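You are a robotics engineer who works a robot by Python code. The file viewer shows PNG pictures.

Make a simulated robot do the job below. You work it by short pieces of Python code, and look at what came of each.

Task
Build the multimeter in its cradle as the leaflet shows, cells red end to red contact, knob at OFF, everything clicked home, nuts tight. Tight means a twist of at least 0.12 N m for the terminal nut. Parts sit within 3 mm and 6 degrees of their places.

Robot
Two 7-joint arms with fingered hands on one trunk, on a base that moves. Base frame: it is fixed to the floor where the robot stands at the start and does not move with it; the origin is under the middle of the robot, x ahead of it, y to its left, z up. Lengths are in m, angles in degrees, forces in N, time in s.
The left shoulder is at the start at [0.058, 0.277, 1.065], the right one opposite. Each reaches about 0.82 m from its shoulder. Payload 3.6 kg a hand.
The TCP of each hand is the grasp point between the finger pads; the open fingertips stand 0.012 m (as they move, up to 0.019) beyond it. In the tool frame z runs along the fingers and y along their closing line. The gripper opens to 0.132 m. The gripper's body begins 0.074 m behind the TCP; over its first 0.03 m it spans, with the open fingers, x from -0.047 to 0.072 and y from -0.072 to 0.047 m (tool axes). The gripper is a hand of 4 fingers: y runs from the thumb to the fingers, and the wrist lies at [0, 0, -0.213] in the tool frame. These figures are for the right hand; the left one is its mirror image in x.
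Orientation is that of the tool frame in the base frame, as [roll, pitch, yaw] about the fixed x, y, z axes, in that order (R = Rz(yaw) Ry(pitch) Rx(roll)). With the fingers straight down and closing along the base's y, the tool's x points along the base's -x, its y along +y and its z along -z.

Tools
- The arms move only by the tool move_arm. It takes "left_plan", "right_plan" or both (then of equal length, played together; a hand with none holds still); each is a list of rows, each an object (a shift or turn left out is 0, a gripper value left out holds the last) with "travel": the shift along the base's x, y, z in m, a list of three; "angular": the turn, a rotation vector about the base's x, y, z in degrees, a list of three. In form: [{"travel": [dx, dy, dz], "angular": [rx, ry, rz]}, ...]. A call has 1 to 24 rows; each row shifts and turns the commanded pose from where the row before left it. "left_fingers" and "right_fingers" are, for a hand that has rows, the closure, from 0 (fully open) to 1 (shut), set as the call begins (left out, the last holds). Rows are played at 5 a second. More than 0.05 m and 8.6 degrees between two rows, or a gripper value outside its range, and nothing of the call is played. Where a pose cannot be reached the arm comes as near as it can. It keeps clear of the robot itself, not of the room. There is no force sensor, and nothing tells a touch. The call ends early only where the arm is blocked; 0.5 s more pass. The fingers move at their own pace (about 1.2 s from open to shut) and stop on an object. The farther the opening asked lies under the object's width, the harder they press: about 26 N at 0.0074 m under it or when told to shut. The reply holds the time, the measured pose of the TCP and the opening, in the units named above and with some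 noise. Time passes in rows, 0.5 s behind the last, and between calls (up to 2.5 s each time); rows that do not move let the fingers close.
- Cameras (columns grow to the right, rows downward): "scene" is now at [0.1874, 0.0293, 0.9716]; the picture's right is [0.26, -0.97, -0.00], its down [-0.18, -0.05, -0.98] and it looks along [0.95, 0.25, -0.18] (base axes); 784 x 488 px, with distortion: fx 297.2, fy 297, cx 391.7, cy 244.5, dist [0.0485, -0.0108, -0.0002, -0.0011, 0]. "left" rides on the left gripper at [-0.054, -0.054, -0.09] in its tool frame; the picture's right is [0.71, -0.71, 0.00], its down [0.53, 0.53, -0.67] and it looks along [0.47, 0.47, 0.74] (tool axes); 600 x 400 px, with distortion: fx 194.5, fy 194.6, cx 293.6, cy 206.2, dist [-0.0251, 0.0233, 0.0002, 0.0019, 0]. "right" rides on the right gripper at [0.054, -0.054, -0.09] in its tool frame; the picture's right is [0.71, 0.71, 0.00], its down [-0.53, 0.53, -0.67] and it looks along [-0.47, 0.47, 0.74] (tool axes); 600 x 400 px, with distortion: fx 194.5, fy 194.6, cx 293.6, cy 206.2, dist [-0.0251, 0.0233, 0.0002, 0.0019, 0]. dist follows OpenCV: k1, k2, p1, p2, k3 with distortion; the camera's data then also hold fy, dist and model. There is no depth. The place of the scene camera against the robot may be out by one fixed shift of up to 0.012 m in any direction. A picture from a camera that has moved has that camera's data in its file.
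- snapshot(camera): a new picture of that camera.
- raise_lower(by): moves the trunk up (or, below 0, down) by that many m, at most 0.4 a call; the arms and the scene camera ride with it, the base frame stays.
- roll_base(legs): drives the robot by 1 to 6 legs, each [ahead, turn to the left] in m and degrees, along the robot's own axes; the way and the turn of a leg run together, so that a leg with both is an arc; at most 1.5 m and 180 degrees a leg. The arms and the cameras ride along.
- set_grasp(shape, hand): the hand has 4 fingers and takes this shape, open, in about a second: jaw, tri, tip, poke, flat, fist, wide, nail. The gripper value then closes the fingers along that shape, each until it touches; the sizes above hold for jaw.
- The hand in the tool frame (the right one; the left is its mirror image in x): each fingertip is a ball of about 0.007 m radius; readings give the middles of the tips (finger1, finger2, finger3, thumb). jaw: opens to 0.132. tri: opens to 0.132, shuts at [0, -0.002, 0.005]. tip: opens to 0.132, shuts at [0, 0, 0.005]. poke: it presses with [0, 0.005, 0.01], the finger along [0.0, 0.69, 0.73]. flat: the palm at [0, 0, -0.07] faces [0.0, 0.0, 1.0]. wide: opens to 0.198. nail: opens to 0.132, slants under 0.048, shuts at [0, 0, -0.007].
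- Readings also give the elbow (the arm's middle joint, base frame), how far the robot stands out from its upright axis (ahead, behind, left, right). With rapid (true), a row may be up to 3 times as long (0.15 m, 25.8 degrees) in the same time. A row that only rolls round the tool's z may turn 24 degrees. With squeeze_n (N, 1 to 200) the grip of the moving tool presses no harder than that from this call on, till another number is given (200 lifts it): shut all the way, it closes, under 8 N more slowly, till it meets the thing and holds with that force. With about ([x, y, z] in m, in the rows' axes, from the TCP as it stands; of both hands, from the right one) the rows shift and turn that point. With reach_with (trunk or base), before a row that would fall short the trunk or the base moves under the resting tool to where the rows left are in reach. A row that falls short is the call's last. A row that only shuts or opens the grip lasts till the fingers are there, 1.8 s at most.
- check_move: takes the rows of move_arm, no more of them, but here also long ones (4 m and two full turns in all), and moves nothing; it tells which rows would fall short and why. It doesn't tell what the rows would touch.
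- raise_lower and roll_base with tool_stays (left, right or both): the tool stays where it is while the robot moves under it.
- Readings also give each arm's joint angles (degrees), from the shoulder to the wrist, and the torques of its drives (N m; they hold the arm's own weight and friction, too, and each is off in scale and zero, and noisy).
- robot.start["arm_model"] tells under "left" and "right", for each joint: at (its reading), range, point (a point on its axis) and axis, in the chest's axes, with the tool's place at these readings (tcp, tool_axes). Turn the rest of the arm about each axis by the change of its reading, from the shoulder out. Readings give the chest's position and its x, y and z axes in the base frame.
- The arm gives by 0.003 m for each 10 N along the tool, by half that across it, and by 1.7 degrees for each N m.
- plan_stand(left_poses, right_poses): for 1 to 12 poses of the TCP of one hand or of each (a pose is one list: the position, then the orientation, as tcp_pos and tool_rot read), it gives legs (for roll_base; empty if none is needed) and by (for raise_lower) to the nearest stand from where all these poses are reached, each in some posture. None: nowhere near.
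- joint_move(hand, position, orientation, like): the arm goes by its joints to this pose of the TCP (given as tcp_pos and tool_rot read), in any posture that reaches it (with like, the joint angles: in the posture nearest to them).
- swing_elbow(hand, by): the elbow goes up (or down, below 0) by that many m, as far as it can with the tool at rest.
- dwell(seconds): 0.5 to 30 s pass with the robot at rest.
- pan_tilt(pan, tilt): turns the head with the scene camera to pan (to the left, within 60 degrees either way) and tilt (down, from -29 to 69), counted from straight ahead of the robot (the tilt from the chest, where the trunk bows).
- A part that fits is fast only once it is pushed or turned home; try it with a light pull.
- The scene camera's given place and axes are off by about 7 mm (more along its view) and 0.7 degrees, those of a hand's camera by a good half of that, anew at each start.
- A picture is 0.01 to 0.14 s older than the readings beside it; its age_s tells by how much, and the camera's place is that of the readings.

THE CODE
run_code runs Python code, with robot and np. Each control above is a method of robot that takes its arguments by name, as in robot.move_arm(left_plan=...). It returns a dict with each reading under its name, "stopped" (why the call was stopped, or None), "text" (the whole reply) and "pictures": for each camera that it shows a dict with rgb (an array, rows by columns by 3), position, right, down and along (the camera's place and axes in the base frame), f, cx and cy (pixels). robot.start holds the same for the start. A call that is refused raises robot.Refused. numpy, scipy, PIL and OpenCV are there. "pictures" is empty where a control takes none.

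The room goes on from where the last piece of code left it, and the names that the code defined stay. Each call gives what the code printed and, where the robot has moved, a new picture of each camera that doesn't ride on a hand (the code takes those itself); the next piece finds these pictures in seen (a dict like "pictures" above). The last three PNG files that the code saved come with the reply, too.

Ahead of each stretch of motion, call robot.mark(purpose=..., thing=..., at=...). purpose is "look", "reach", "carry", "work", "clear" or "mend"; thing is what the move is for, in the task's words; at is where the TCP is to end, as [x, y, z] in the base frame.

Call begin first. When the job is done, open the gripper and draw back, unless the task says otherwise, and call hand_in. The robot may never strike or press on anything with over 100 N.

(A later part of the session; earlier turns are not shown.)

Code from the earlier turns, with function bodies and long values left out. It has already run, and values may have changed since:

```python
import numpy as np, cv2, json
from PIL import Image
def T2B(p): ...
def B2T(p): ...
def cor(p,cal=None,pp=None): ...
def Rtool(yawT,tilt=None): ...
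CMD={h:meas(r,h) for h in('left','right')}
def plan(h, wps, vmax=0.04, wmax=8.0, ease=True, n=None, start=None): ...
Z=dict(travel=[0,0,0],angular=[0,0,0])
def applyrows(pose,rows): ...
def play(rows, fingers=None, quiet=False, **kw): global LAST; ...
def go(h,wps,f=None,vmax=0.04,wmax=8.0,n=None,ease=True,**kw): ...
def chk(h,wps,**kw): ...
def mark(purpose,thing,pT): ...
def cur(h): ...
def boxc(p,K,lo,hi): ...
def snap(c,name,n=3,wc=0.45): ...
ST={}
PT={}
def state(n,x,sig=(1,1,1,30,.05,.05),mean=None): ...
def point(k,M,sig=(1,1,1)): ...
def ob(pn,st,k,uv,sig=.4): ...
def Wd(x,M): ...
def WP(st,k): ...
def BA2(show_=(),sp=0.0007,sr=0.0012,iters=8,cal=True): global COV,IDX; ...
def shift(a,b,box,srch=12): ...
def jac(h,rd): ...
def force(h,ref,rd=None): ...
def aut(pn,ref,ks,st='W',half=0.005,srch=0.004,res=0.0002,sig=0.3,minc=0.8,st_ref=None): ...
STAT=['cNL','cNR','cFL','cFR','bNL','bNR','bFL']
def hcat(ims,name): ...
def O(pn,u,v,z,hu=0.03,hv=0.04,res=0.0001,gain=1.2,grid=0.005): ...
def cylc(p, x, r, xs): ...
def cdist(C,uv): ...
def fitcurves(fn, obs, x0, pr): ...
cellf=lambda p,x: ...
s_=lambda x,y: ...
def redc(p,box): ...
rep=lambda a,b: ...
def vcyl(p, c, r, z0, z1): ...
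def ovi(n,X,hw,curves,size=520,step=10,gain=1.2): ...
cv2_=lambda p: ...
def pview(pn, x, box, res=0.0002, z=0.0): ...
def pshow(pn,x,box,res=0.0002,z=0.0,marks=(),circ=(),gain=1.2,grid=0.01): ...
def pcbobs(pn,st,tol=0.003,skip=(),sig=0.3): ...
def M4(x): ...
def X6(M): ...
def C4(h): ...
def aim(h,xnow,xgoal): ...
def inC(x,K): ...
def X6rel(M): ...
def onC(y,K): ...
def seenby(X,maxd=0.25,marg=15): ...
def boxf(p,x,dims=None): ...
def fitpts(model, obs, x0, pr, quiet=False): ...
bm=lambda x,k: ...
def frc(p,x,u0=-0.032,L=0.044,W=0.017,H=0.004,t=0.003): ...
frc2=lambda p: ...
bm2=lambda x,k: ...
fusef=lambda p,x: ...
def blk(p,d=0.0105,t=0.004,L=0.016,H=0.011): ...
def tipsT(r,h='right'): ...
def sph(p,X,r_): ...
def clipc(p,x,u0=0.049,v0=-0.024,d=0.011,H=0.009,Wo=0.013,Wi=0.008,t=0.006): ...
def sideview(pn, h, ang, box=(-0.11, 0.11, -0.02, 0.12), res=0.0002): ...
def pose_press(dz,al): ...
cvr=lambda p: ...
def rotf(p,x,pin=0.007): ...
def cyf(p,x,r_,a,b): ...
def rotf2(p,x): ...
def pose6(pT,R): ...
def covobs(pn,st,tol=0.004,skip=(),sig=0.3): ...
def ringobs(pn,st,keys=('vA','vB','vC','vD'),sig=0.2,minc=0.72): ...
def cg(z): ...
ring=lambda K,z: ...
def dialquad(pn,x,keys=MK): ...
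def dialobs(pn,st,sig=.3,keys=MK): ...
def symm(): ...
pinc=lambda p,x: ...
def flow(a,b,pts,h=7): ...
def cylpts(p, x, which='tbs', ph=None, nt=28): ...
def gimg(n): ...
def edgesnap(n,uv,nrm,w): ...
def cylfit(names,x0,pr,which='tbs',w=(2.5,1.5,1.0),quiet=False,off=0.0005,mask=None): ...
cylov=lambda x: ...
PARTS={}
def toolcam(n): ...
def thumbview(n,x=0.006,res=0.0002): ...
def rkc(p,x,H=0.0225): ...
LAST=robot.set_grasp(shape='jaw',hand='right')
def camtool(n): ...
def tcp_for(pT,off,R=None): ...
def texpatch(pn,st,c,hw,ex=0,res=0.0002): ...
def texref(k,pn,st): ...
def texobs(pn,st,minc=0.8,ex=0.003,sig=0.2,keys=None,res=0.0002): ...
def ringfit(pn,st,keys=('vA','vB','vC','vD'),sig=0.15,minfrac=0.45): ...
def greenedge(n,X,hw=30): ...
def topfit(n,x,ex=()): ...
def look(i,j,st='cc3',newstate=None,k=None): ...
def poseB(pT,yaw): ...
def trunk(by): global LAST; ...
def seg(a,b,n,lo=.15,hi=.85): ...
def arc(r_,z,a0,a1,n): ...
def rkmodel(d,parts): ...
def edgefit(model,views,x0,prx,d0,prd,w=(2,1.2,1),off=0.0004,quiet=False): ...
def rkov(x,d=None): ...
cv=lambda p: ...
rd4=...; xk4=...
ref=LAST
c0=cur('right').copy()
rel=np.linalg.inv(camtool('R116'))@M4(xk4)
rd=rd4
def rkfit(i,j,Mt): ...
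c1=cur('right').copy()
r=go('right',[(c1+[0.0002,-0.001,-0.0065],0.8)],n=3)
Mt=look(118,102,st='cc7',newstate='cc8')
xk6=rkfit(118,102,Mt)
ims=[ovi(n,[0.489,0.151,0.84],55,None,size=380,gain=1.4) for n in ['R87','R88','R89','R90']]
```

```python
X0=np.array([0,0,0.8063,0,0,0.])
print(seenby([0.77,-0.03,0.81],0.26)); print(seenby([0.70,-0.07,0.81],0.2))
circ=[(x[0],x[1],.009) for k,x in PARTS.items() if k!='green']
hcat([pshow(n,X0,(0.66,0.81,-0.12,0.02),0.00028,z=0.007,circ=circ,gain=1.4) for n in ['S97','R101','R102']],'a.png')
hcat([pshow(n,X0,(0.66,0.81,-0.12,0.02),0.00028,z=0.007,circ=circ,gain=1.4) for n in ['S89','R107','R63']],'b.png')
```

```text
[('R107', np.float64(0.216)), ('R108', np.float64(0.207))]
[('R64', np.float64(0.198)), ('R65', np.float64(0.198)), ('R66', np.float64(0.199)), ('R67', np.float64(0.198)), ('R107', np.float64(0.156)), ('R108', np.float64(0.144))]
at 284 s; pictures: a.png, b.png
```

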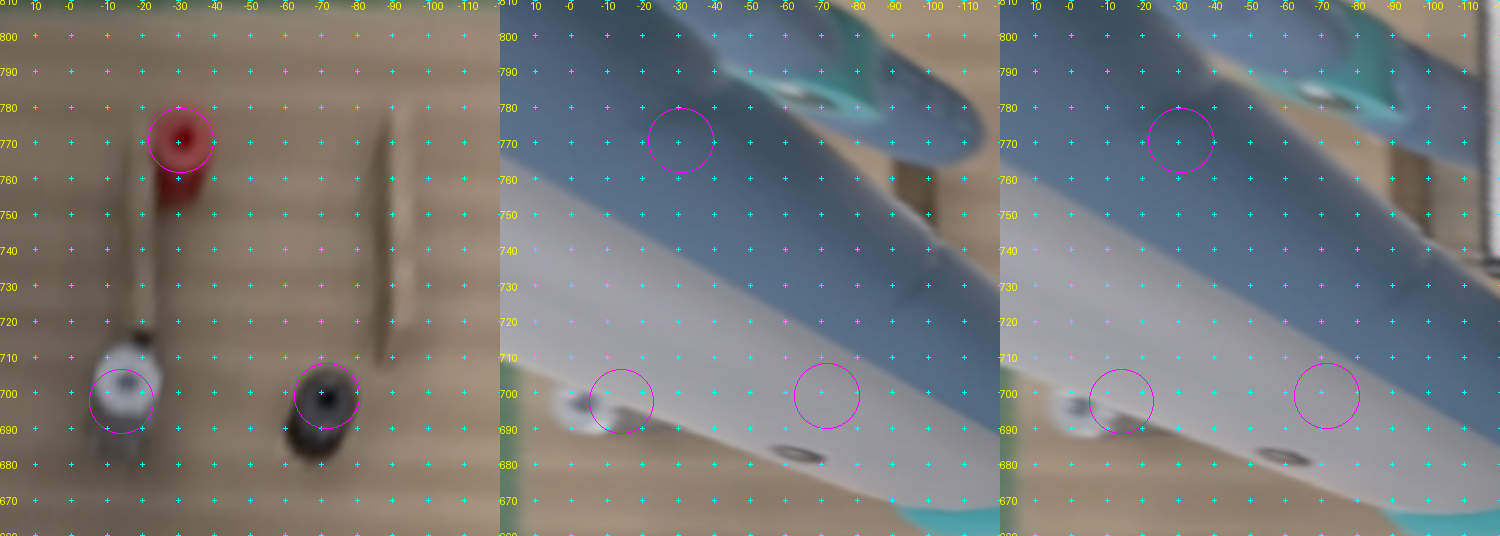

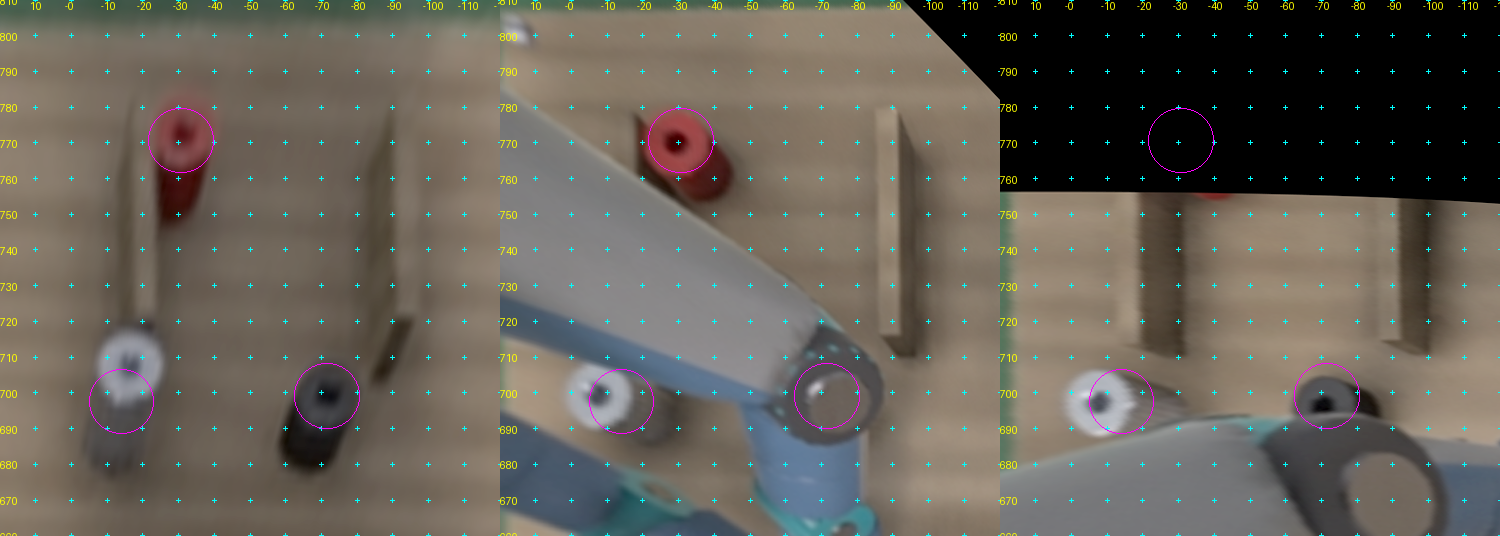

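```python
for k,v in [('blue',['S89','S97','R107']),('blackc',['S89','S97']),('yellow',['S89','S97']),('red',['S97','R107'])]:
    PARTS[k]=cylfit(v,[*PARTS[k][:2],.8063,.8133,.0088],[.003,.003,.0001,.0005,.0003],w=(2,1.2,1))
mark('clear','range knob',[0.4916,0.1535,0.90])
r=play({'right':plan('right',[([0.4914,0.1531,0.8708],None)],n=2)+[Z]},{'right':0.65})
print((np.array(r['right_fingertips'])*1000).round(0))
```

```text
cyl [ 0.6412 -0.1191  0.8063  0.8132  0.0089] +- [0.4 0.4 0.1 0.2 0.1] off [ 0.6 -0.3 -0.2  0.  -0.2  0.3] rms 0.21
cyl [ 0.6987 -0.0716  0.8063  0.8128  0.0088] +- [0.7 0.4 0.1 0.2 0.1] off [ 0.5 -0.1 -0.6  0.1] rms 0.21
cyl [ 0.6926 -0.2174  0.8063  0.8134  0.0089] +- [0.5 0.5 0.1 0.2 0.1] off [ 0.2 -0.2 -0.2  0.2] rms 0.21
cyl [ 0.7698 -0.0302  0.8063  0.8134  0.0089] +- [0.5 0.8 0.1 0.2 0.1] off [ 0.2 -0.7 -0.2  0.8] rms 0.27
t285.0 right T[0.4919 0.1533 0.8713] yaw 179.6 err mm [0.5 0.2 0.5] deg [-0.1  0.1  0.1] open 0.0505 stop None
   q [69.7, 25.8, -68.6, 111.2, 73.0, -96.5, 31.1] tq [11.34, 2.87, 6.49, 2.06, -0.06, 0.19, 0.21]
[[ 37.  -0.   5.]
 [ -0.  28.   5.]
 [-32.   0.   5.]
 [  0. -29.   6.]]
at 285 s; pictures: scene
```

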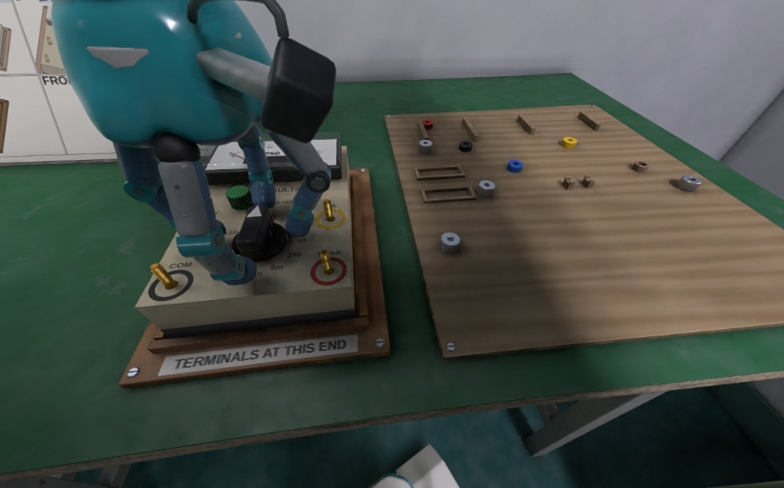

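```python
r=go('right',[([0.4914,0.1531,0.893],None),([0.497,0.14,0.903],4)],n=3,ease=False)
Bl=PARTS['blue'][:2]
mark('reach','blue collar',[*Bl,0.8183])
wps=[([0.575,0.0,0.895],45),([*Bl,0.852],Rtool(270)),([*Bl,0.834],None)]
chk('right',wps)
r=go('right',wps,f=0.80,vmax=0.035)
print((np.array(r['right_fingertips'])*1000).round(0))
snap('right','R119'); snap('scene','S103'); aut('S103','S74',STAT); state('cc9',ST['cc8']['x'],(.002,.002,.0005,1,.2,.2)); print(len(texobs('S103','cc9')),ringfit('S103','cc9')); BA2(['cc9'])
b1=cylfit(['R119'],PARTS['blue'],[.004,.004,.0001,.0003,.0002],w=(3,2,1))
hcat([ovi('R119',b1[[0,1,3]],50,cylov(b1),size=600,gain=1.4),ovi('S103',[0.5,0.153,0.86],(120,90),None,size=600)],'a.png')
```

```text
t286.2 right T[0.4973 0.1417 0.903 ] yaw -176.1 err mm [0.3 1.7 0. ] deg [0.1  0.01 0.4 ] open 0.0476 stop None
   q [71.8, 28.8, -65.4, 114.8, 77.3, -98.9, 28.0] tq [11.26, 3.2, 6.13, 1.67, -0.02, 0.16, 0.29]
every row is in reach
right fingertips at the last pose, as now bent (base frame): [[0.657, -0.043, 0.828], [0.623, -0.018, 0.829], [0.647, 0.016, 0.829], [0.68, -0.008, 0.829]]
t289.5 right T[ 0.6398 -0.1168  0.8347] yaw -89.6 err mm [-1.4  2.2  0.7] deg [0.2 0.3 0.4] open 0.0272 stop None
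   q [49.6, 78.8, -64.6, 122.4, 77.5, -74.9, -99.3] tq [7.46, 8.48, 6.34, 1.67, -0.17, 0.12, 0.33]
[[ 20.   1.   5.]
 [  1.  20.   4.]
 [-19.  -0.   5.]
 [  0. -19.   5.]]
13 {'vA': [-0.1, 0.0, np.float64(10.9), np.float64(0.76)], 'vB': [0.1, -0.1, np.float64(10.77), np.float64(0.78)], 'vC': [-0.1, 0.2, np.float64(10.87), np.float64(0.88)], 'vD': [-0.0, 0.1, np.float64(10.86), np.float64(0.85)]}
state cc9 [0.5385 0.1533 0.8519] [ 0.76  0.06 -0.14] +- [0.2 0.2 0.3] [0.09 0.1  0.1 ]
cyl [ 0.6398 -0.1193  0.8063  0.8133  0.0088] +- [0.5 0.5 0.1 0.2 0.1] off [-0. -0.] rms 0.20
at 289 s; pictures: scene, a.png
```

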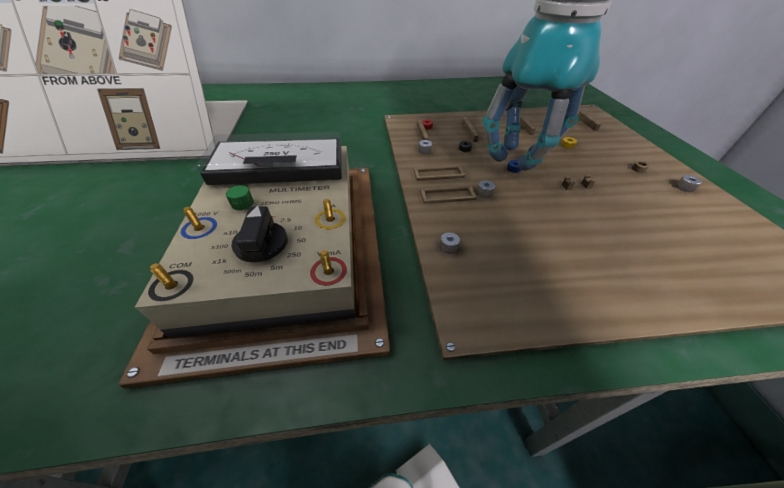

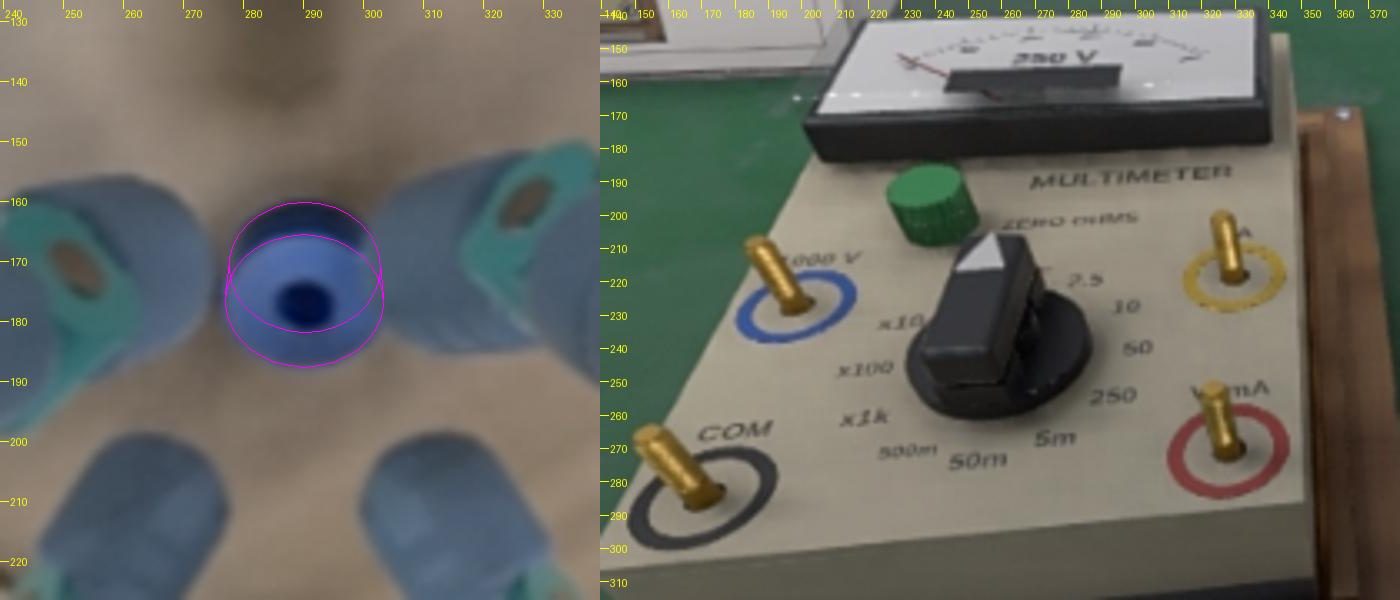

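```python
x,_=edgefit(rkmodel,{'S103':['tri','L','B',(0,100,290,24)]},xk6,[.001,.001,.001,3,.3,.3],rd,[1e-5]*7,off=1e-4,w=(2,1.5,1,1)); print('knob in cover',inC(x,ST['cc9']['x']).round(4))
r=go('right',[([0.6405,-0.1202,0.8181],None)],n=2)
print((np.array(r['right_fingertips'])*1000).round(1))
r=play({'right':[Z]},{'right':1.0},squeeze_n=8)
print((np.array(r['right_fingertips'])*1000).round(1))
snap('right','R120'); snap('scene','S104'); aut('S104','S74',STAT); BA2([])
hcat([ovi('R120',b1[[0,1,3]],35,cylov(b1),size=600,gain=1.6),ovi('S104',b1[[0,1,3]],30,cylov(b1),size=600,gain=1.5)],'a.png')
```

```text
pose [0.4898 0.1529 0.8525] [-1.22  0.12 -0.51] +- [0.4 0.2 0.3] [0.5 0.3 0.4] dims [20.48 19.5   5.65  5.31 19.08  5.76 18.93] off [ 0. -0.  0.] rms 0.20
knob in cover [-0.0487  0.0003  0.0008 -1.9802  0.0521 -0.3766]
t290.1 right T[ 0.6403 -0.1189  0.8182] yaw -89.7 err mm [-0.2  1.3  0.1] deg [0.3 0.3 0.3] open 0.0271 stop None
   q [48.1, 77.9, -65.5, 121.3, 75.4, -73.5, -99.5] tq [6.64, 8.32, 5.35, 1.18, -0.24, 0.26, 0.23]
[[ 20.    1.    5.1]
 [  0.6  19.7   4.4]
 [-19.3  -0.4   5. ]
 [  0.3 -19.3   4.7]]
t291.2 right T[ 0.6406 -0.119   0.8182] yaw -89.7 err mm [0.1 1.2 0.1] deg [0.3 0.3 0.3] open 0.014 stop None
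   q [48.1, 78.0, -65.4, 121.3, 75.4, -73.4, -99.5] tq [6.52, 7.6, 5.12, 1.34, -0.15, 0.16, 0.28]
[[ 13.9  -0.1   4.6]
 [ -0.1  13.1   5.6]
 [-13.1   0.1   5.1]
 [  0.2 -14.2   4.5]]
at 291 s; pictures: scene, a.png
```

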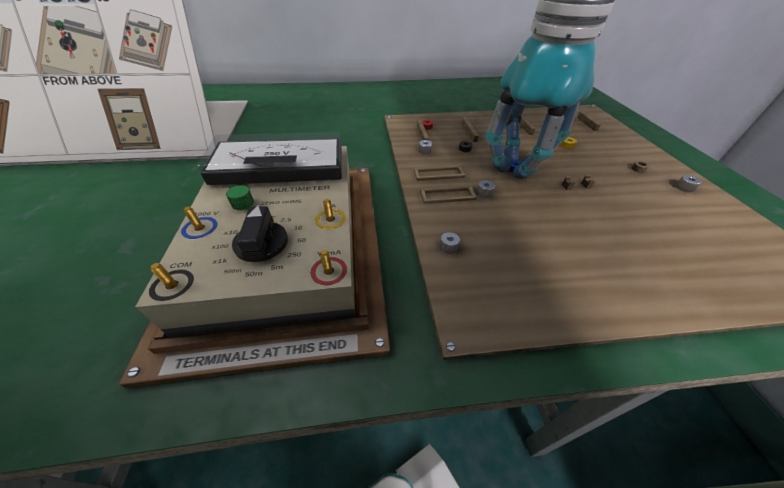

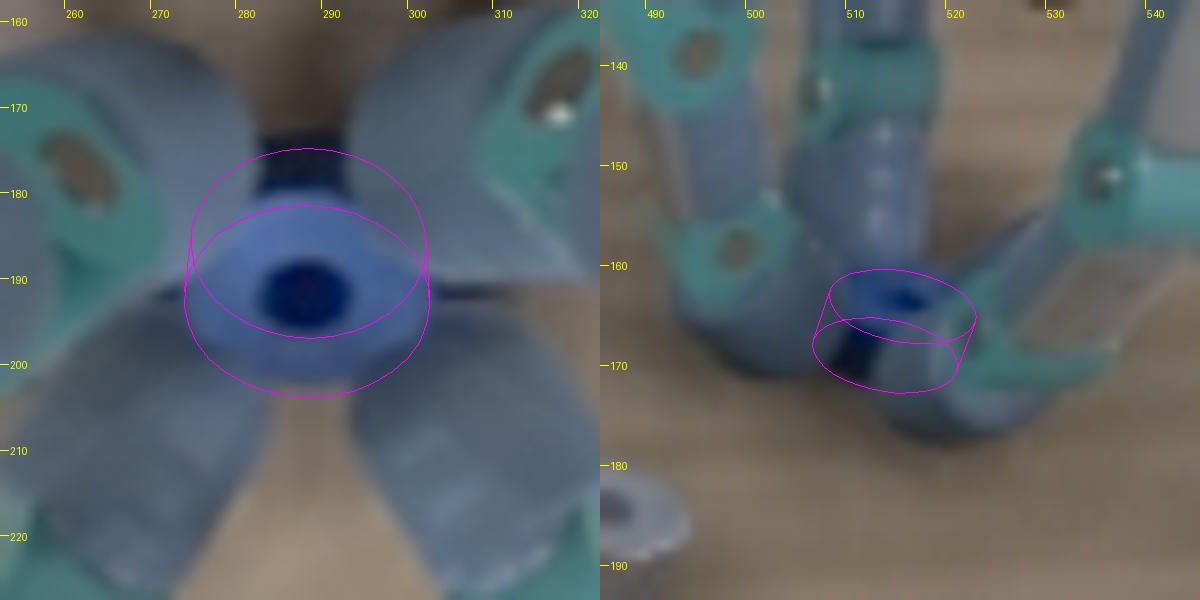

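```python
def tipc(r=None):
    t=np.array((r or LAST)['right_fingertips']); return np.array([(t[0,0]+t[2,0])/2,(t[1,1]+t[3,1])/2])
def postT(k,st): return B2T(Wd(ST[st]['x'],PT['v'+k]['x']))
def postfit(names,k,st,**kw):
    p0=postT(k,st); return cylfit(names,[p0[0],p0[1],p0[2]+.003,p0[2]+.016,.003],[.0005,.0005,1e-4,1e-4,.0004],which='s',w=(1.5,1,1),off=1e-4,**kw)
for k in 'ABCD': print(k,postT(k,'cc9').round(4)); postfit(['S103','S104'],k,'cc9')
PD=postT('D','cc9')
off=np.r_[tipc(),0]; tg=tcp_for([PD[0],PD[1]-0.0008,0.889],off); print(off,tg)
mark('carry','blue collar',[tg[0],tg[1],0.865])
c=cur('right')
rows=plan('right',[(c+[0,0,0.014],None)],n=2,ease=False)
rows+=plan('right',[([0.625,-0.08,0.875],None),([0.585,0.03,0.901],None),([0.522,0.185,0.901],None),(tg,None)],vmax=0.035,start=applyrows(CMD['right'],rows))
r=play({'right':rows})
print((np.array(r['right_fingertips'])*1000).round(1))
Mt=look(121,105,st='cc9',k=25)
ct=B2T((Mt@np.r_[tipc(),0.005,1])[:3]); print('collar top by tips',ct, 'post',postT('D','cc9'))
cv=lambda p:vcyl(p,ct[:2],.0088,ct[2]-.007,ct[2])+vcyl(p,PD[:2],.003,.8519,.871)
hcat([ovi('R121',ct-[0,0,.01],35,cv,size=500,gain=1.5),ovi('S105',ct-[0,0,.012],35,cv,size=500,gain=1.5),ovi('L25',ct-[0,0,.01],22,cv,size=500)],'b.png')
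```

```text
A [0.4582 0.1023 0.8516]
cyl [0.4581 0.1028 0.8546 0.8676 0.0029] +- [0.5 0.2 0.1 0.1 0.1] off [-0.  0. -0.  0.] rms 0.18
B [0.5132 0.103  0.8518]
cyl [0.5132 0.1033 0.8548 0.8678 0.0029] +- [0.5 0.1 0.1 0.1 0.1] off [-0.  0. -0.  0.] rms 0.06
C [0.4568 0.2022 0.8517]
cyl [0.4568 0.2023 0.8547 0.8677 0.0028] +- [0.4 0.4 0.1 0.1 0.1] off [-0.  0.  0. -0.] rms 0.30
D [0.5119 0.2029 0.8519]
cyl [0.5118 0.203  0.8549 0.8679 0.0028] +- [0.4 0.3 0.1 0.1 0.1] off [-0.  0.  0. -0.] rms 0.12
[ 0.0004 -0.0006  0.    ] [0.5113 0.2025 0.889 ]
t294.7 right T[0.512  0.2047 0.8894] yaw -89.7 err mm [0.7 2.2 0.4] deg [0.2 0.3 0.3] open 0.0151 stop None
   q [76.9, 21.0, -70.0, 98.0, 77.5, -92.8, -65.0] tq [12.16, 3.88, 6.86, 2.18, -0.13, 0.27, 0.24]
[[ 12.7   0.4   4.7]
 [  0.2  11.9   3.5]
 [-12.2   0.8   4.1]
 [ -0.7 -13.3   4.5]]
R121 12 [-0.16 -0.59] ['vA', 'vD']
S105 15 [-0.03 -0.02] ['vA', 'vB', 'vC', 'vD']
state cc9 [0.5385 0.1532 0.852 ] [ 0.73  0.03 -0.14] +- [0.2 0.2 0.2] [0.07 0.07 0.07]
tool [0.511  0.2046 0.8889] cmd [0.5113 0.2025 0.889 ]
collar top by tips [0.5117 0.2043 0.8839] post [0.5119 0.2028 0.852 ]
at 295 s; pictures: scene, b.png
```

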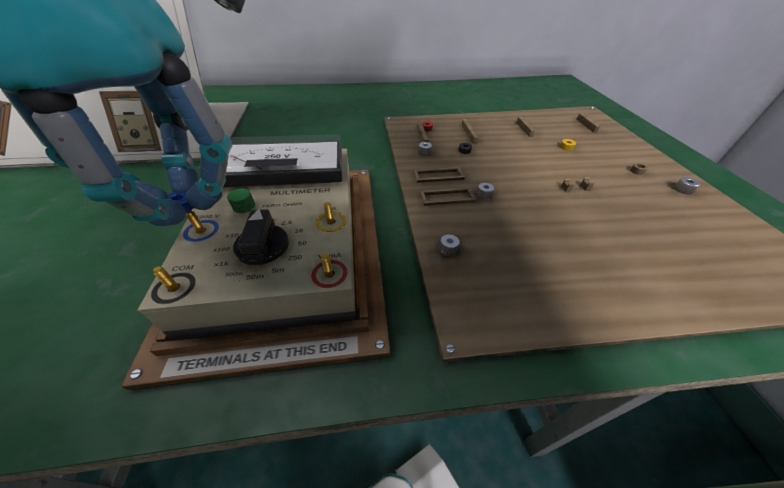

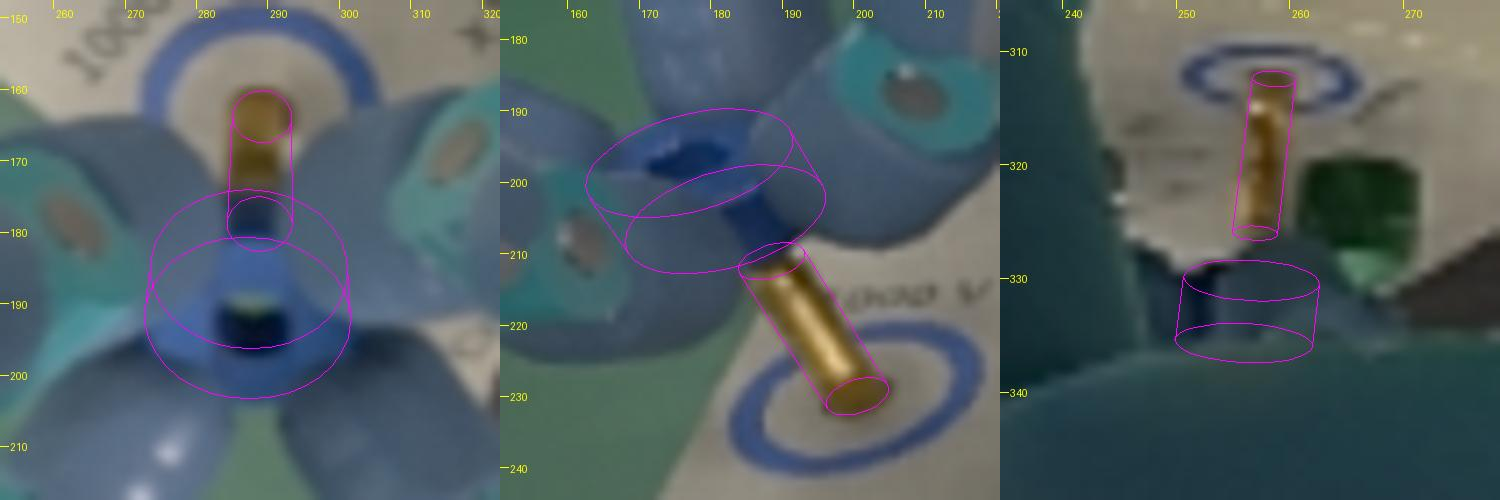

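```python
def ringmodel(d,parts):
    H,R,rh=d; out=[]
    for k,a0,a1,n in parts:
        out.append(arc({'t':R,'b':R,'h':rh,'g':rh}[k],{'t':0,'h':0,'b':-H,'g':-H}[k],a0,a1,n))
    return np.vstack([o[0] for o in out]),np.vstack([o[1] for o in out])
def ringov(x,d):
    H,R,rh=d; return lambda p:cyf(p,x,R,-H,0)+cyf(p,x,rh,-H,0)[:2]
def camdir(n,X): c=B2T(cor(n)['position']); return np.degrees(np.arctan2(c[1]-X[1],c[0]-X[0]))
cd=np.array([.007,.0088,.0033])
def collarfit(i,j,X,d=None,sc=True,prx=(.002,.002,.002,1e-3,8,8),hw=(24,24),t0=(0,0),extra=True):
    d=cd if d is None else d
    a=camdir('R%d'%i,X); V={'R%d'%i:[('h',a+60,a+300,14),('t',a-10,a+10,4),('t',a+170,a+190,4),('b',a-10,a+10,4),('t',a+84,a+96,2),('t',a-96,a-84,2)]}
    if sc: b=camdir('S%d'%j,X); V['S%d'%j]=[('h',b,b+330,12)]+([('t',b+2,b+20,3),('b',b+2,b+20,3),('t',b+165,b+200,4)] if extra else [])
    x,_=edgefit(ringmodel,V,[*X,0,*t0],prx,d,[1e-5]*3,off=1e-4,w=(2,1.5,1,1))
    hcat([ovi('R%d'%i,x[:3]-[0,0,.004],hw[0],ringov(x,d),size=700,gain=1.7),ovi('S%d'%j,x[:3]-[0,0,.004],hw[1],ringov(x,d),size=700,gain=1.7)],'b.png'); return x
xc=collarfit(121,105,ct)
ovi('R121',ct-[0,0,.004],22,None,size=700,gain=1.7).save('a.png')
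```

```text
pose [0.5112 0.2042 0.884 ] [-0.    2.1   0.71] +- [0.1 0.1 0.1] [0.  0.8 0.8] dims [7.  8.8 3.3] off [-0.  0.  0.  0. -0. -0.] rms 0.22
at 295 s; pictures: b.png, a.png
```

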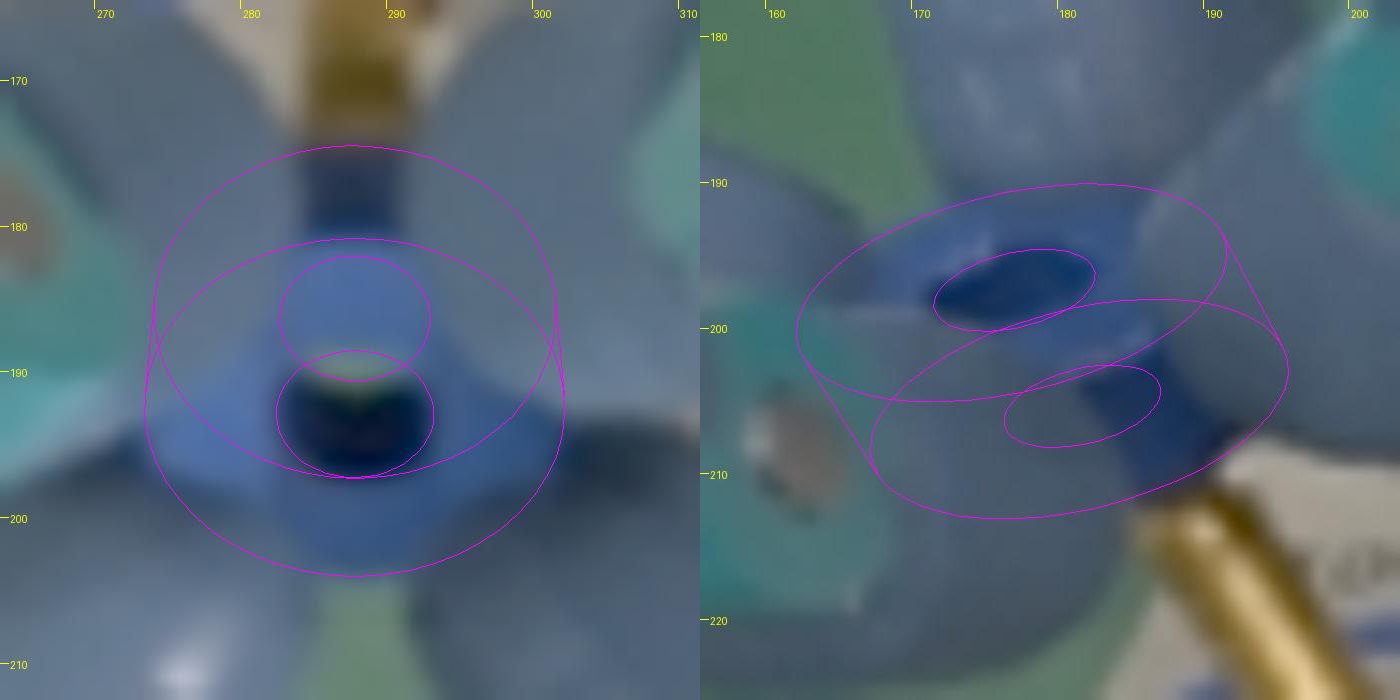

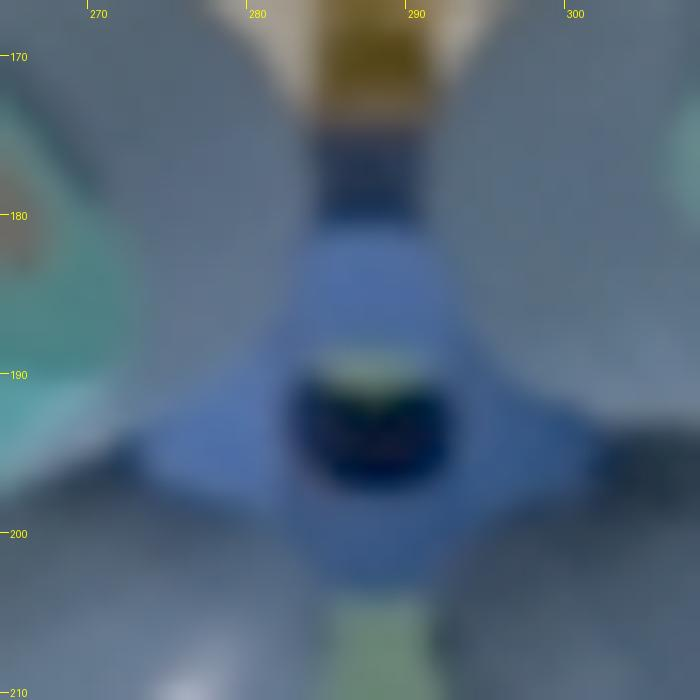

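```python
ref=LAST; c0=cur('right').copy(); ck=(np.linalg.inv(camtool('R121'))@np.r_[T2B(xc[:3]),1])[:3]; print(ck*1000)
r=go('right',[(c0+[0.0007,-0.0009,-0.0065],None)],n=2)
Mt=look(122,106,st='cc9'); ct=B2T((Mt@np.r_[ck,1])[:3]); print('collar top',ct,'post',postT('D','cc9'))
xc=collarfit(122,106,ct,t0=xc[4:])
```

```text
[ 0.3711 -0.2579  4.8965]
t295.6 right T[0.5108 0.2039 0.8833] yaw -89.7 err mm [-1.3  2.3  0.8] deg [0.2 0.3 0.3] open 0.0159 stop None
   q [76.2, 21.2, -70.5, 98.3, 76.9, -92.3, -65.1] tq [11.96, 4.18, 6.58, 2.0, -0.16, 0.17, 0.3]
R122 12 [-0.32 -0.37] ['vA']
S106 15 [-0.19 -0.03] ['vA', 'vB', 'vC', 'vD']
state cc9 [0.5385 0.1531 0.8521] [ 0.72  0.03 -0.14] +- [0.2 0.2 0.2] [0.07 0.06 0.06]
tool [0.5115 0.2031 0.8829] cmd [0.512  0.2016 0.8825]
collar top [0.5117 0.2027 0.878 ] post [0.5119 0.2028 0.852 ]
pose [0.5115 0.2027 0.8782] [-0.    0.79 -3.3 ] +- [0.1 0.1 0.1] [0.  0.8 0.8] dims [7.  8.8 3.3] off [-0.  0.  0.  0. -0. -0.] rms 0.21
at 296 s; pictures: scene, b.png
```

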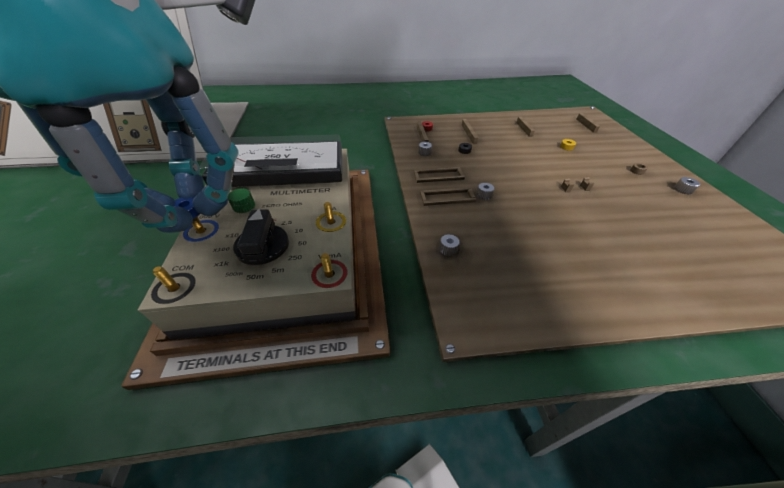

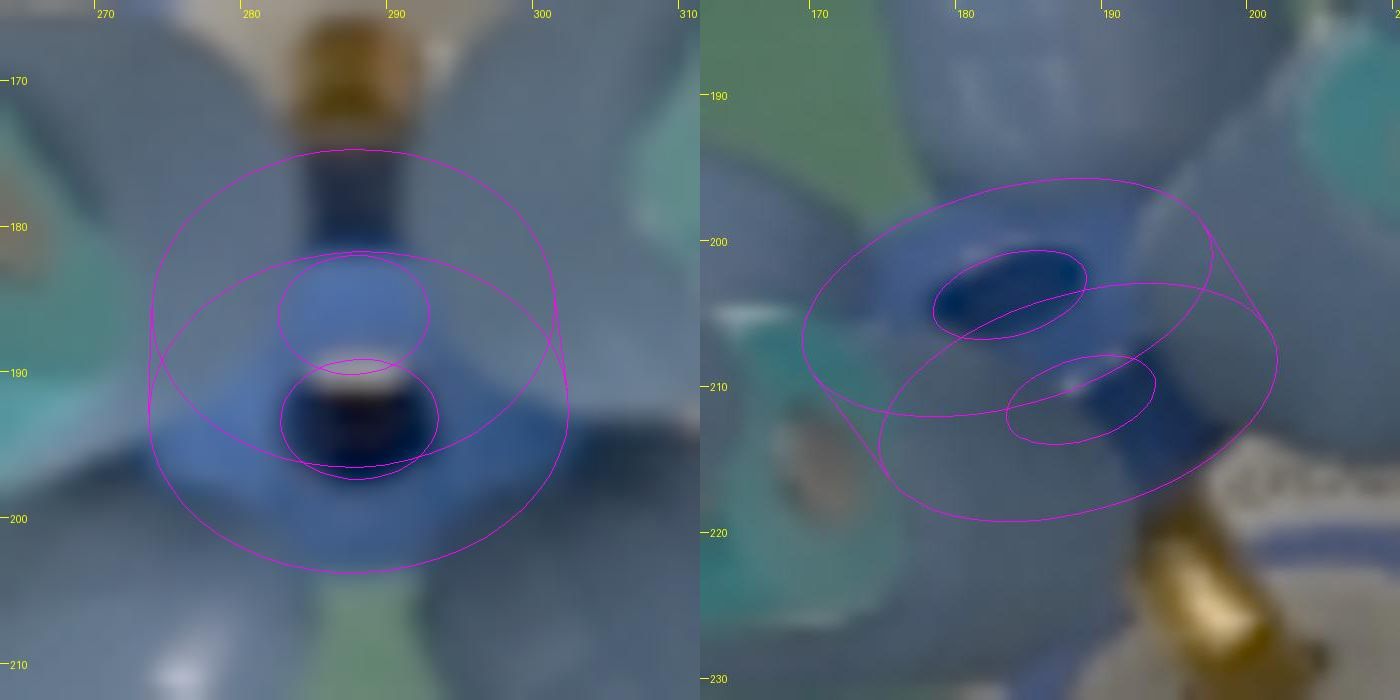

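```python
c1=cur('right').copy()
r=go('right',[(c1+[0.0003,0.0003,-0.004],None),(c1+[0.0003,0.0004,-0.0188],None)],n=5)
force('right',ref); print((np.array(r['right_fingertips'])*1000).round(1))
Mt=look(123,107,st='cc9',newstate='cc10',k=26); ct=B2T((Mt@np.r_[ck,1])[:3]); print('collar top',ct,'post',postT('D','cc10'))
cv=lambda p:vcyl(p,ct[:2],.0088,ct[2]-.007,ct[2])+vcyl(p,PD[:2],.003,.8519,.871)
hcat([ovi('R123',ct,30,cv,size=500,gain=1.5),ovi('S107',ct,30,cv,size=500,gain=1.5),ovi('L26',ct,22,cv,size=500)],'b.png')
```

```text
t296.9 right T[0.514  0.2033 0.8644] yaw -89.7 err mm [1.7 1.3 0.7] deg [0.2 0.3 0.3] open 0.0159 stop None
   q [74.7, 20.7, -71.9, 97.0, 75.1, -90.7, -66.0] tq [11.08, 4.19, 6.05, 2.08, -0.26, 0.15, 0.21]
   force by hand N [ 0.5 -0.4 -2.6] Nm [ 0.03 -0.04  0.03]
[[ 12.7   0.4   4.7]
 [  0.1  12.9   5.4]
 [-13.    0.1   6.2]
 [ -0.5 -12.2   4.3]]
R123 10 [ 0.39 -0.61] ['vA']
S107 14 [-0.29  0.01] ['vA', 'vB', 'vC']
state cc10 [0.5386 0.1531 0.8521] [ 0.7   0.01 -0.19] +- [0.2 0.2 0.3] [0.08 0.09 0.09]
tool [0.5126 0.2037 0.8645] cmd [0.5123 0.202  0.8637]
collar top [0.5128 0.2034 0.8596] post [0.512  0.2028 0.852 ]
at 297 s; pictures: scene, b.png
```

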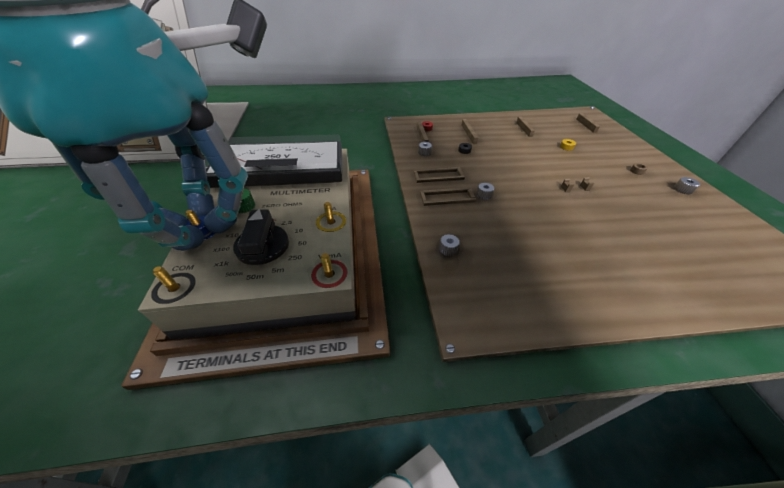

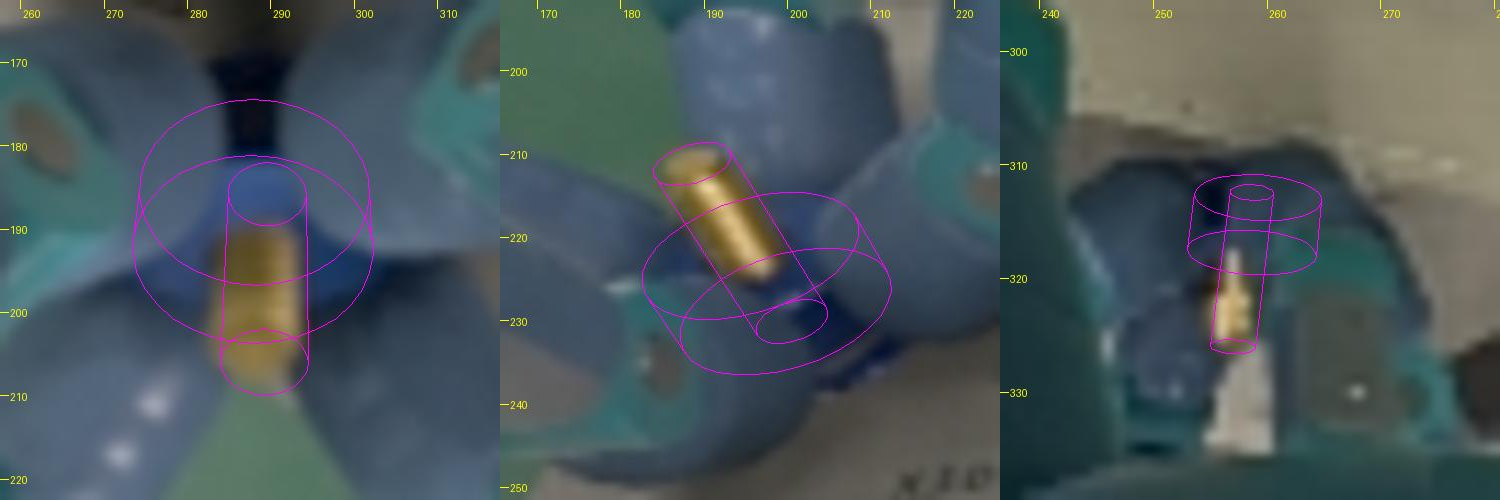

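```python
def release(name,f,lift=0.897,wait=2):
    c=cur('right'); mark('clear',name,[c[0],c[1],lift])
    rows=[Z]*wait+plan('right',[([c[0],c[1],lift],None)],n=3)
    return rows
Bk=PARTS['blackc'][:2]+[-0.0003,-0.001]
rows=release('blue collar',0.80); r=play({'right':rows},{'right':0.80})
print((np.array(r['right_fingertips'])*1000).round(0))
mark('reach','black collar',[*Bk,0.8183])
r=go('right',[([0.55,0.15,0.902],None),([0.665,-0.02,0.89],None),([*Bk,0.852],None),([*Bk,0.834],None)],vmax=0.035)
print((np.array(r['right_fingertips'])*1000).round(0))
snap('right','R124'); snap('scene','S108'); aut('S108','S74',STAT); print(len(texobs('S108','cc10')),ringfit('S108','cc10')); BA2(['cc10'])
b1=cylfit(['R124'],PARTS['blackc'],[.004,.004,.0001,.0003,.0002],w=(3,2,1))
PD=postT('D','cc10'); bl=cylfit(['S108'],[*PD[:2],.852,.859,.0088],[.0005,.0005,.002,.002,.0002],w=(1.5,1,1))
hcat([ovi('R124',b1[[0,1,3]],70,cylov(b1),size=600,gain=1.4),ovi('S108',bl[[0,1,3]],30,cylov(bl),size=600)],'a.png')
Image.fromarray(cor('R124')['rgb']).resize((1200,800),Image.BICUBIC).save('b.png')
```

```text
t298.9 right T[0.512  0.2028 0.8961] yaw -89.7 err mm [-0.3  0.8 -0.9] deg [0.2 0.3 0.3] open 0.0266 stop None
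   q [77.3, 21.5, -69.2, 98.6, 78.2, -93.6, -64.9] tq [12.17, 3.88, 6.67, 1.77, -0.1, 0.14, 0.26]
[[ 20.  -0.   5.]
 [  0.  20.   5.]
 [-18.   0.   4.]
 [ -0. -19.   5.]]
t302.0 right T[ 0.6985 -0.0719  0.8338] yaw -89.7 err mm [ 0.   0.6 -0.2] deg [ 0.2 -0.1  0.3] open 0.0266 stop None
   q [55.6, 68.3, -64.9, 106.7, 79.0, -78.6, -104.9] tq [9.61, 7.24, 6.67, 1.35, -0.18, 0.22, 0.21]
[[ 20.  -0.   5.]
 [  0.  20.   5.]
 [-18.   0.   4.]
 [ -0. -19.   5.]]
13 {'vA': [-0.2, 0.1, np.float64(10.82), np.float64(0.79)], 'vB': [-0.5, 0.0, np.float64(10.72), np.float64(0.76)], 'vC': [-0.2, 0.0, np.float64(10.86), np.float64(0.88)]}
state cc10 [0.5386 0.1531 0.8521] [ 0.72  0.03 -0.17] +- [0.2 0.2 0.2] [0.07 0.08 0.07]
cyl [ 0.6966 -0.07    0.8063  0.8126  0.009 ] +- [0.5 0.5 0.1 0.2 0.1] off [-0.  0.] rms 0.31
cyl [0.5121 0.2027 0.853  0.8599 0.0089] +- [0.5 0.4 0.5 0.5 0.1] off [ 0.1 -0.1] rms 0.22
at 302 s; pictures: scene, a.png, b.png
```

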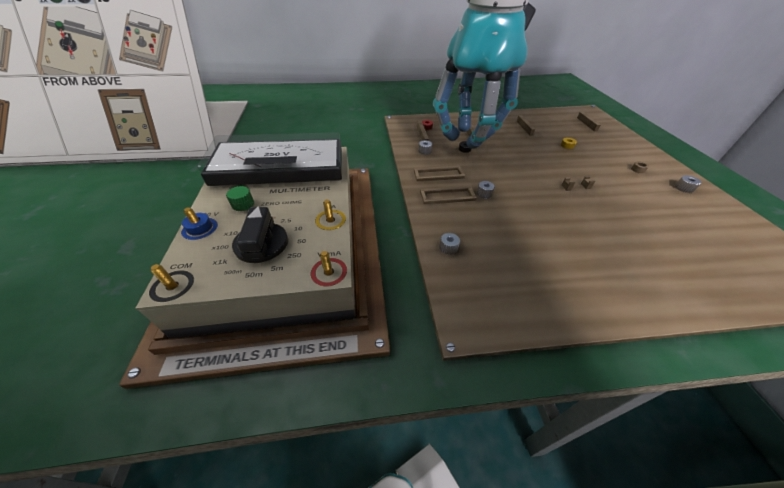

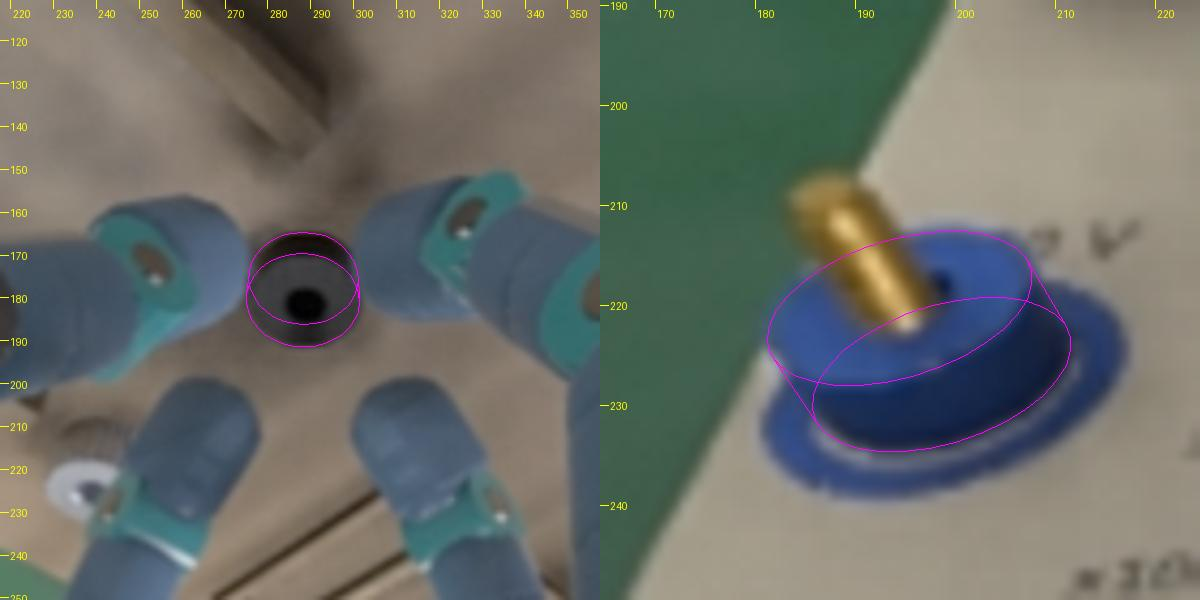

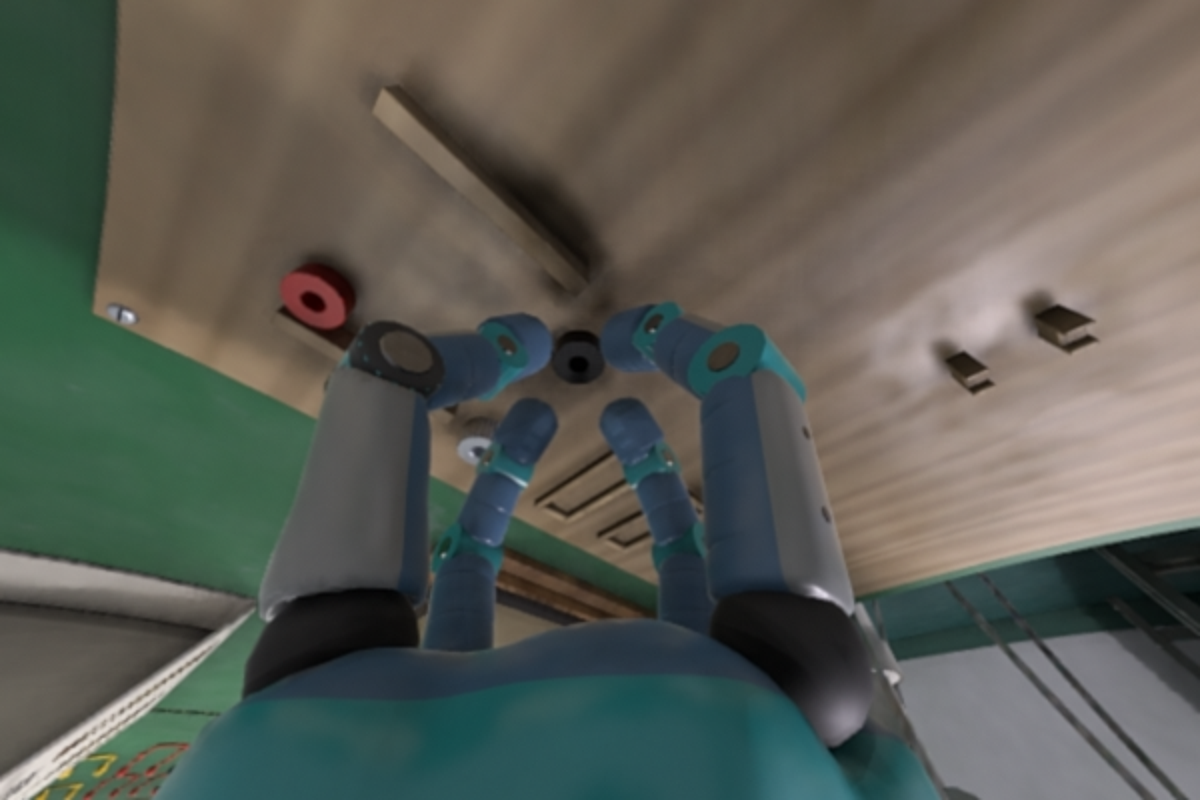

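```python
r=go('right',[([0.6972,-0.0711,0.8180],None)],n=2)
r=play({'right':[Z]},{'right':1.0},squeeze_n=8)
t=np.array(r['right_fingertips']); print((t*1000).round(1))
snap('right','R125')
ok=0.010<t[0,0]<0.017 and 0.010<t[1,1]<0.017 and 0.024<t[0,0]-t[2,0]<0.030
if ok:
    PC=postT('C','cc10'); off=np.r_[tipc(),0]; tg=tcp_for([PC[0],PC[1]-0.0017,0.8855],off); print(off,tg)
    mark('carry','black collar',[tg[0],tg[1],0.864])
    c=cur('right')
    rows=plan('right',[(c+[0,0,0.014],None)],n=2,ease=False)
    rows+=plan('right',[([0.675,-0.04,0.875],None),([0.61,0.035,0.901],None),([0.472,0.187,0.901],None),(tg,None)],vmax=0.035,start=applyrows(CMD['right'],rows))
    r=play({'right':rows})
    print((np.array(r['right_fingertips'])*1000).round(1))
    Mt=look(126,109,st='cc10')
    ct=B2T((Mt@np.r_[tipc(),0.005,1])[:3]); print('collar top by tips',ct, 'post',postT('C','cc10'))
    xc=collarfit(126,109,ct)
ovi('R125',[0.697,-0.0705,.812],30,None,size=500,gain=1.7).save('a.png')
```

```text
t302.6 right T[ 0.6979 -0.0712  0.819 ] yaw -89.7 err mm [ 0.7 -0.1  1. ] deg [ 0.1 -0.1  0.3] open 0.0264 stop None
   q [54.5, 67.2, -65.7, 105.8, 77.5, -77.5, -104.9] tq [8.75, 6.36, 5.97, 1.05, -0.27, 0.55, 0.32]
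t303.7 right T[ 0.6981 -0.071   0.8187] yaw -89.7 err mm [0.9 0.1 0.7] deg [ 0.1 -0.1  0.3] open 0.0142 stop None
   q [54.5, 67.1, -65.7, 105.7, 77.4, -77.5, -104.9] tq [8.56, 6.74, 6.09, 1.48, -0.09, 0.32, 0.27]
[[ 12.2   0.1   4.2]
 [ -0.4  12.5   4.3]
 [-14.    0.2   5.2]
 [  0.2 -12.8   5.5]]
[-0.0009 -0.0001  0.    ] [0.4568 0.1995 0.8855]
t307.3 right T[0.4576 0.1987 0.8855] yaw -89.7 err mm [ 0.9 -0.9  0. ] deg [-0.   0.1  0.3] open 0.0152 stop None
   q [77.4, 17.7, -71.5, 104.9, 76.9, -94.1, -54.8] tq [10.8, 3.4, 6.82, 1.93, -0.15, 0.26, 0.29]
[[ 12.2   0.1   4.2]
 [ -0.4  12.5   4.3]
 [-12.8   1.2   4.5]
 [ -0.2 -13.8   4.3]]
R126 5 [-1.42  1.44] ['vA']
S109 12 [-0.17  0.02] ['vA', 'vB', 'vC']
state cc10 [0.5385 0.1532 0.852 ] [ 0.71  0.02 -0.19] +- [0.2 0.2 0.2] [0.07 0.07 0.06]
tool [0.4584 0.1978 0.8873] cmd [0.4568 0.1995 0.8855]
collar top by tips [0.4591 0.1981 0.8823] post [0.4568 0.2021 0.8518]
pose [0.4585 0.1985 0.8825] [-0.    1.12 -1.93] +- [0.1 0.1 0.1] [0.  0.8 0.8] dims [7.  8.8 3.3] off [ 0.  0.  0. -0. -0. -0.] rms 0.25
at 307 s; pictures: scene, b.png, a.png
```

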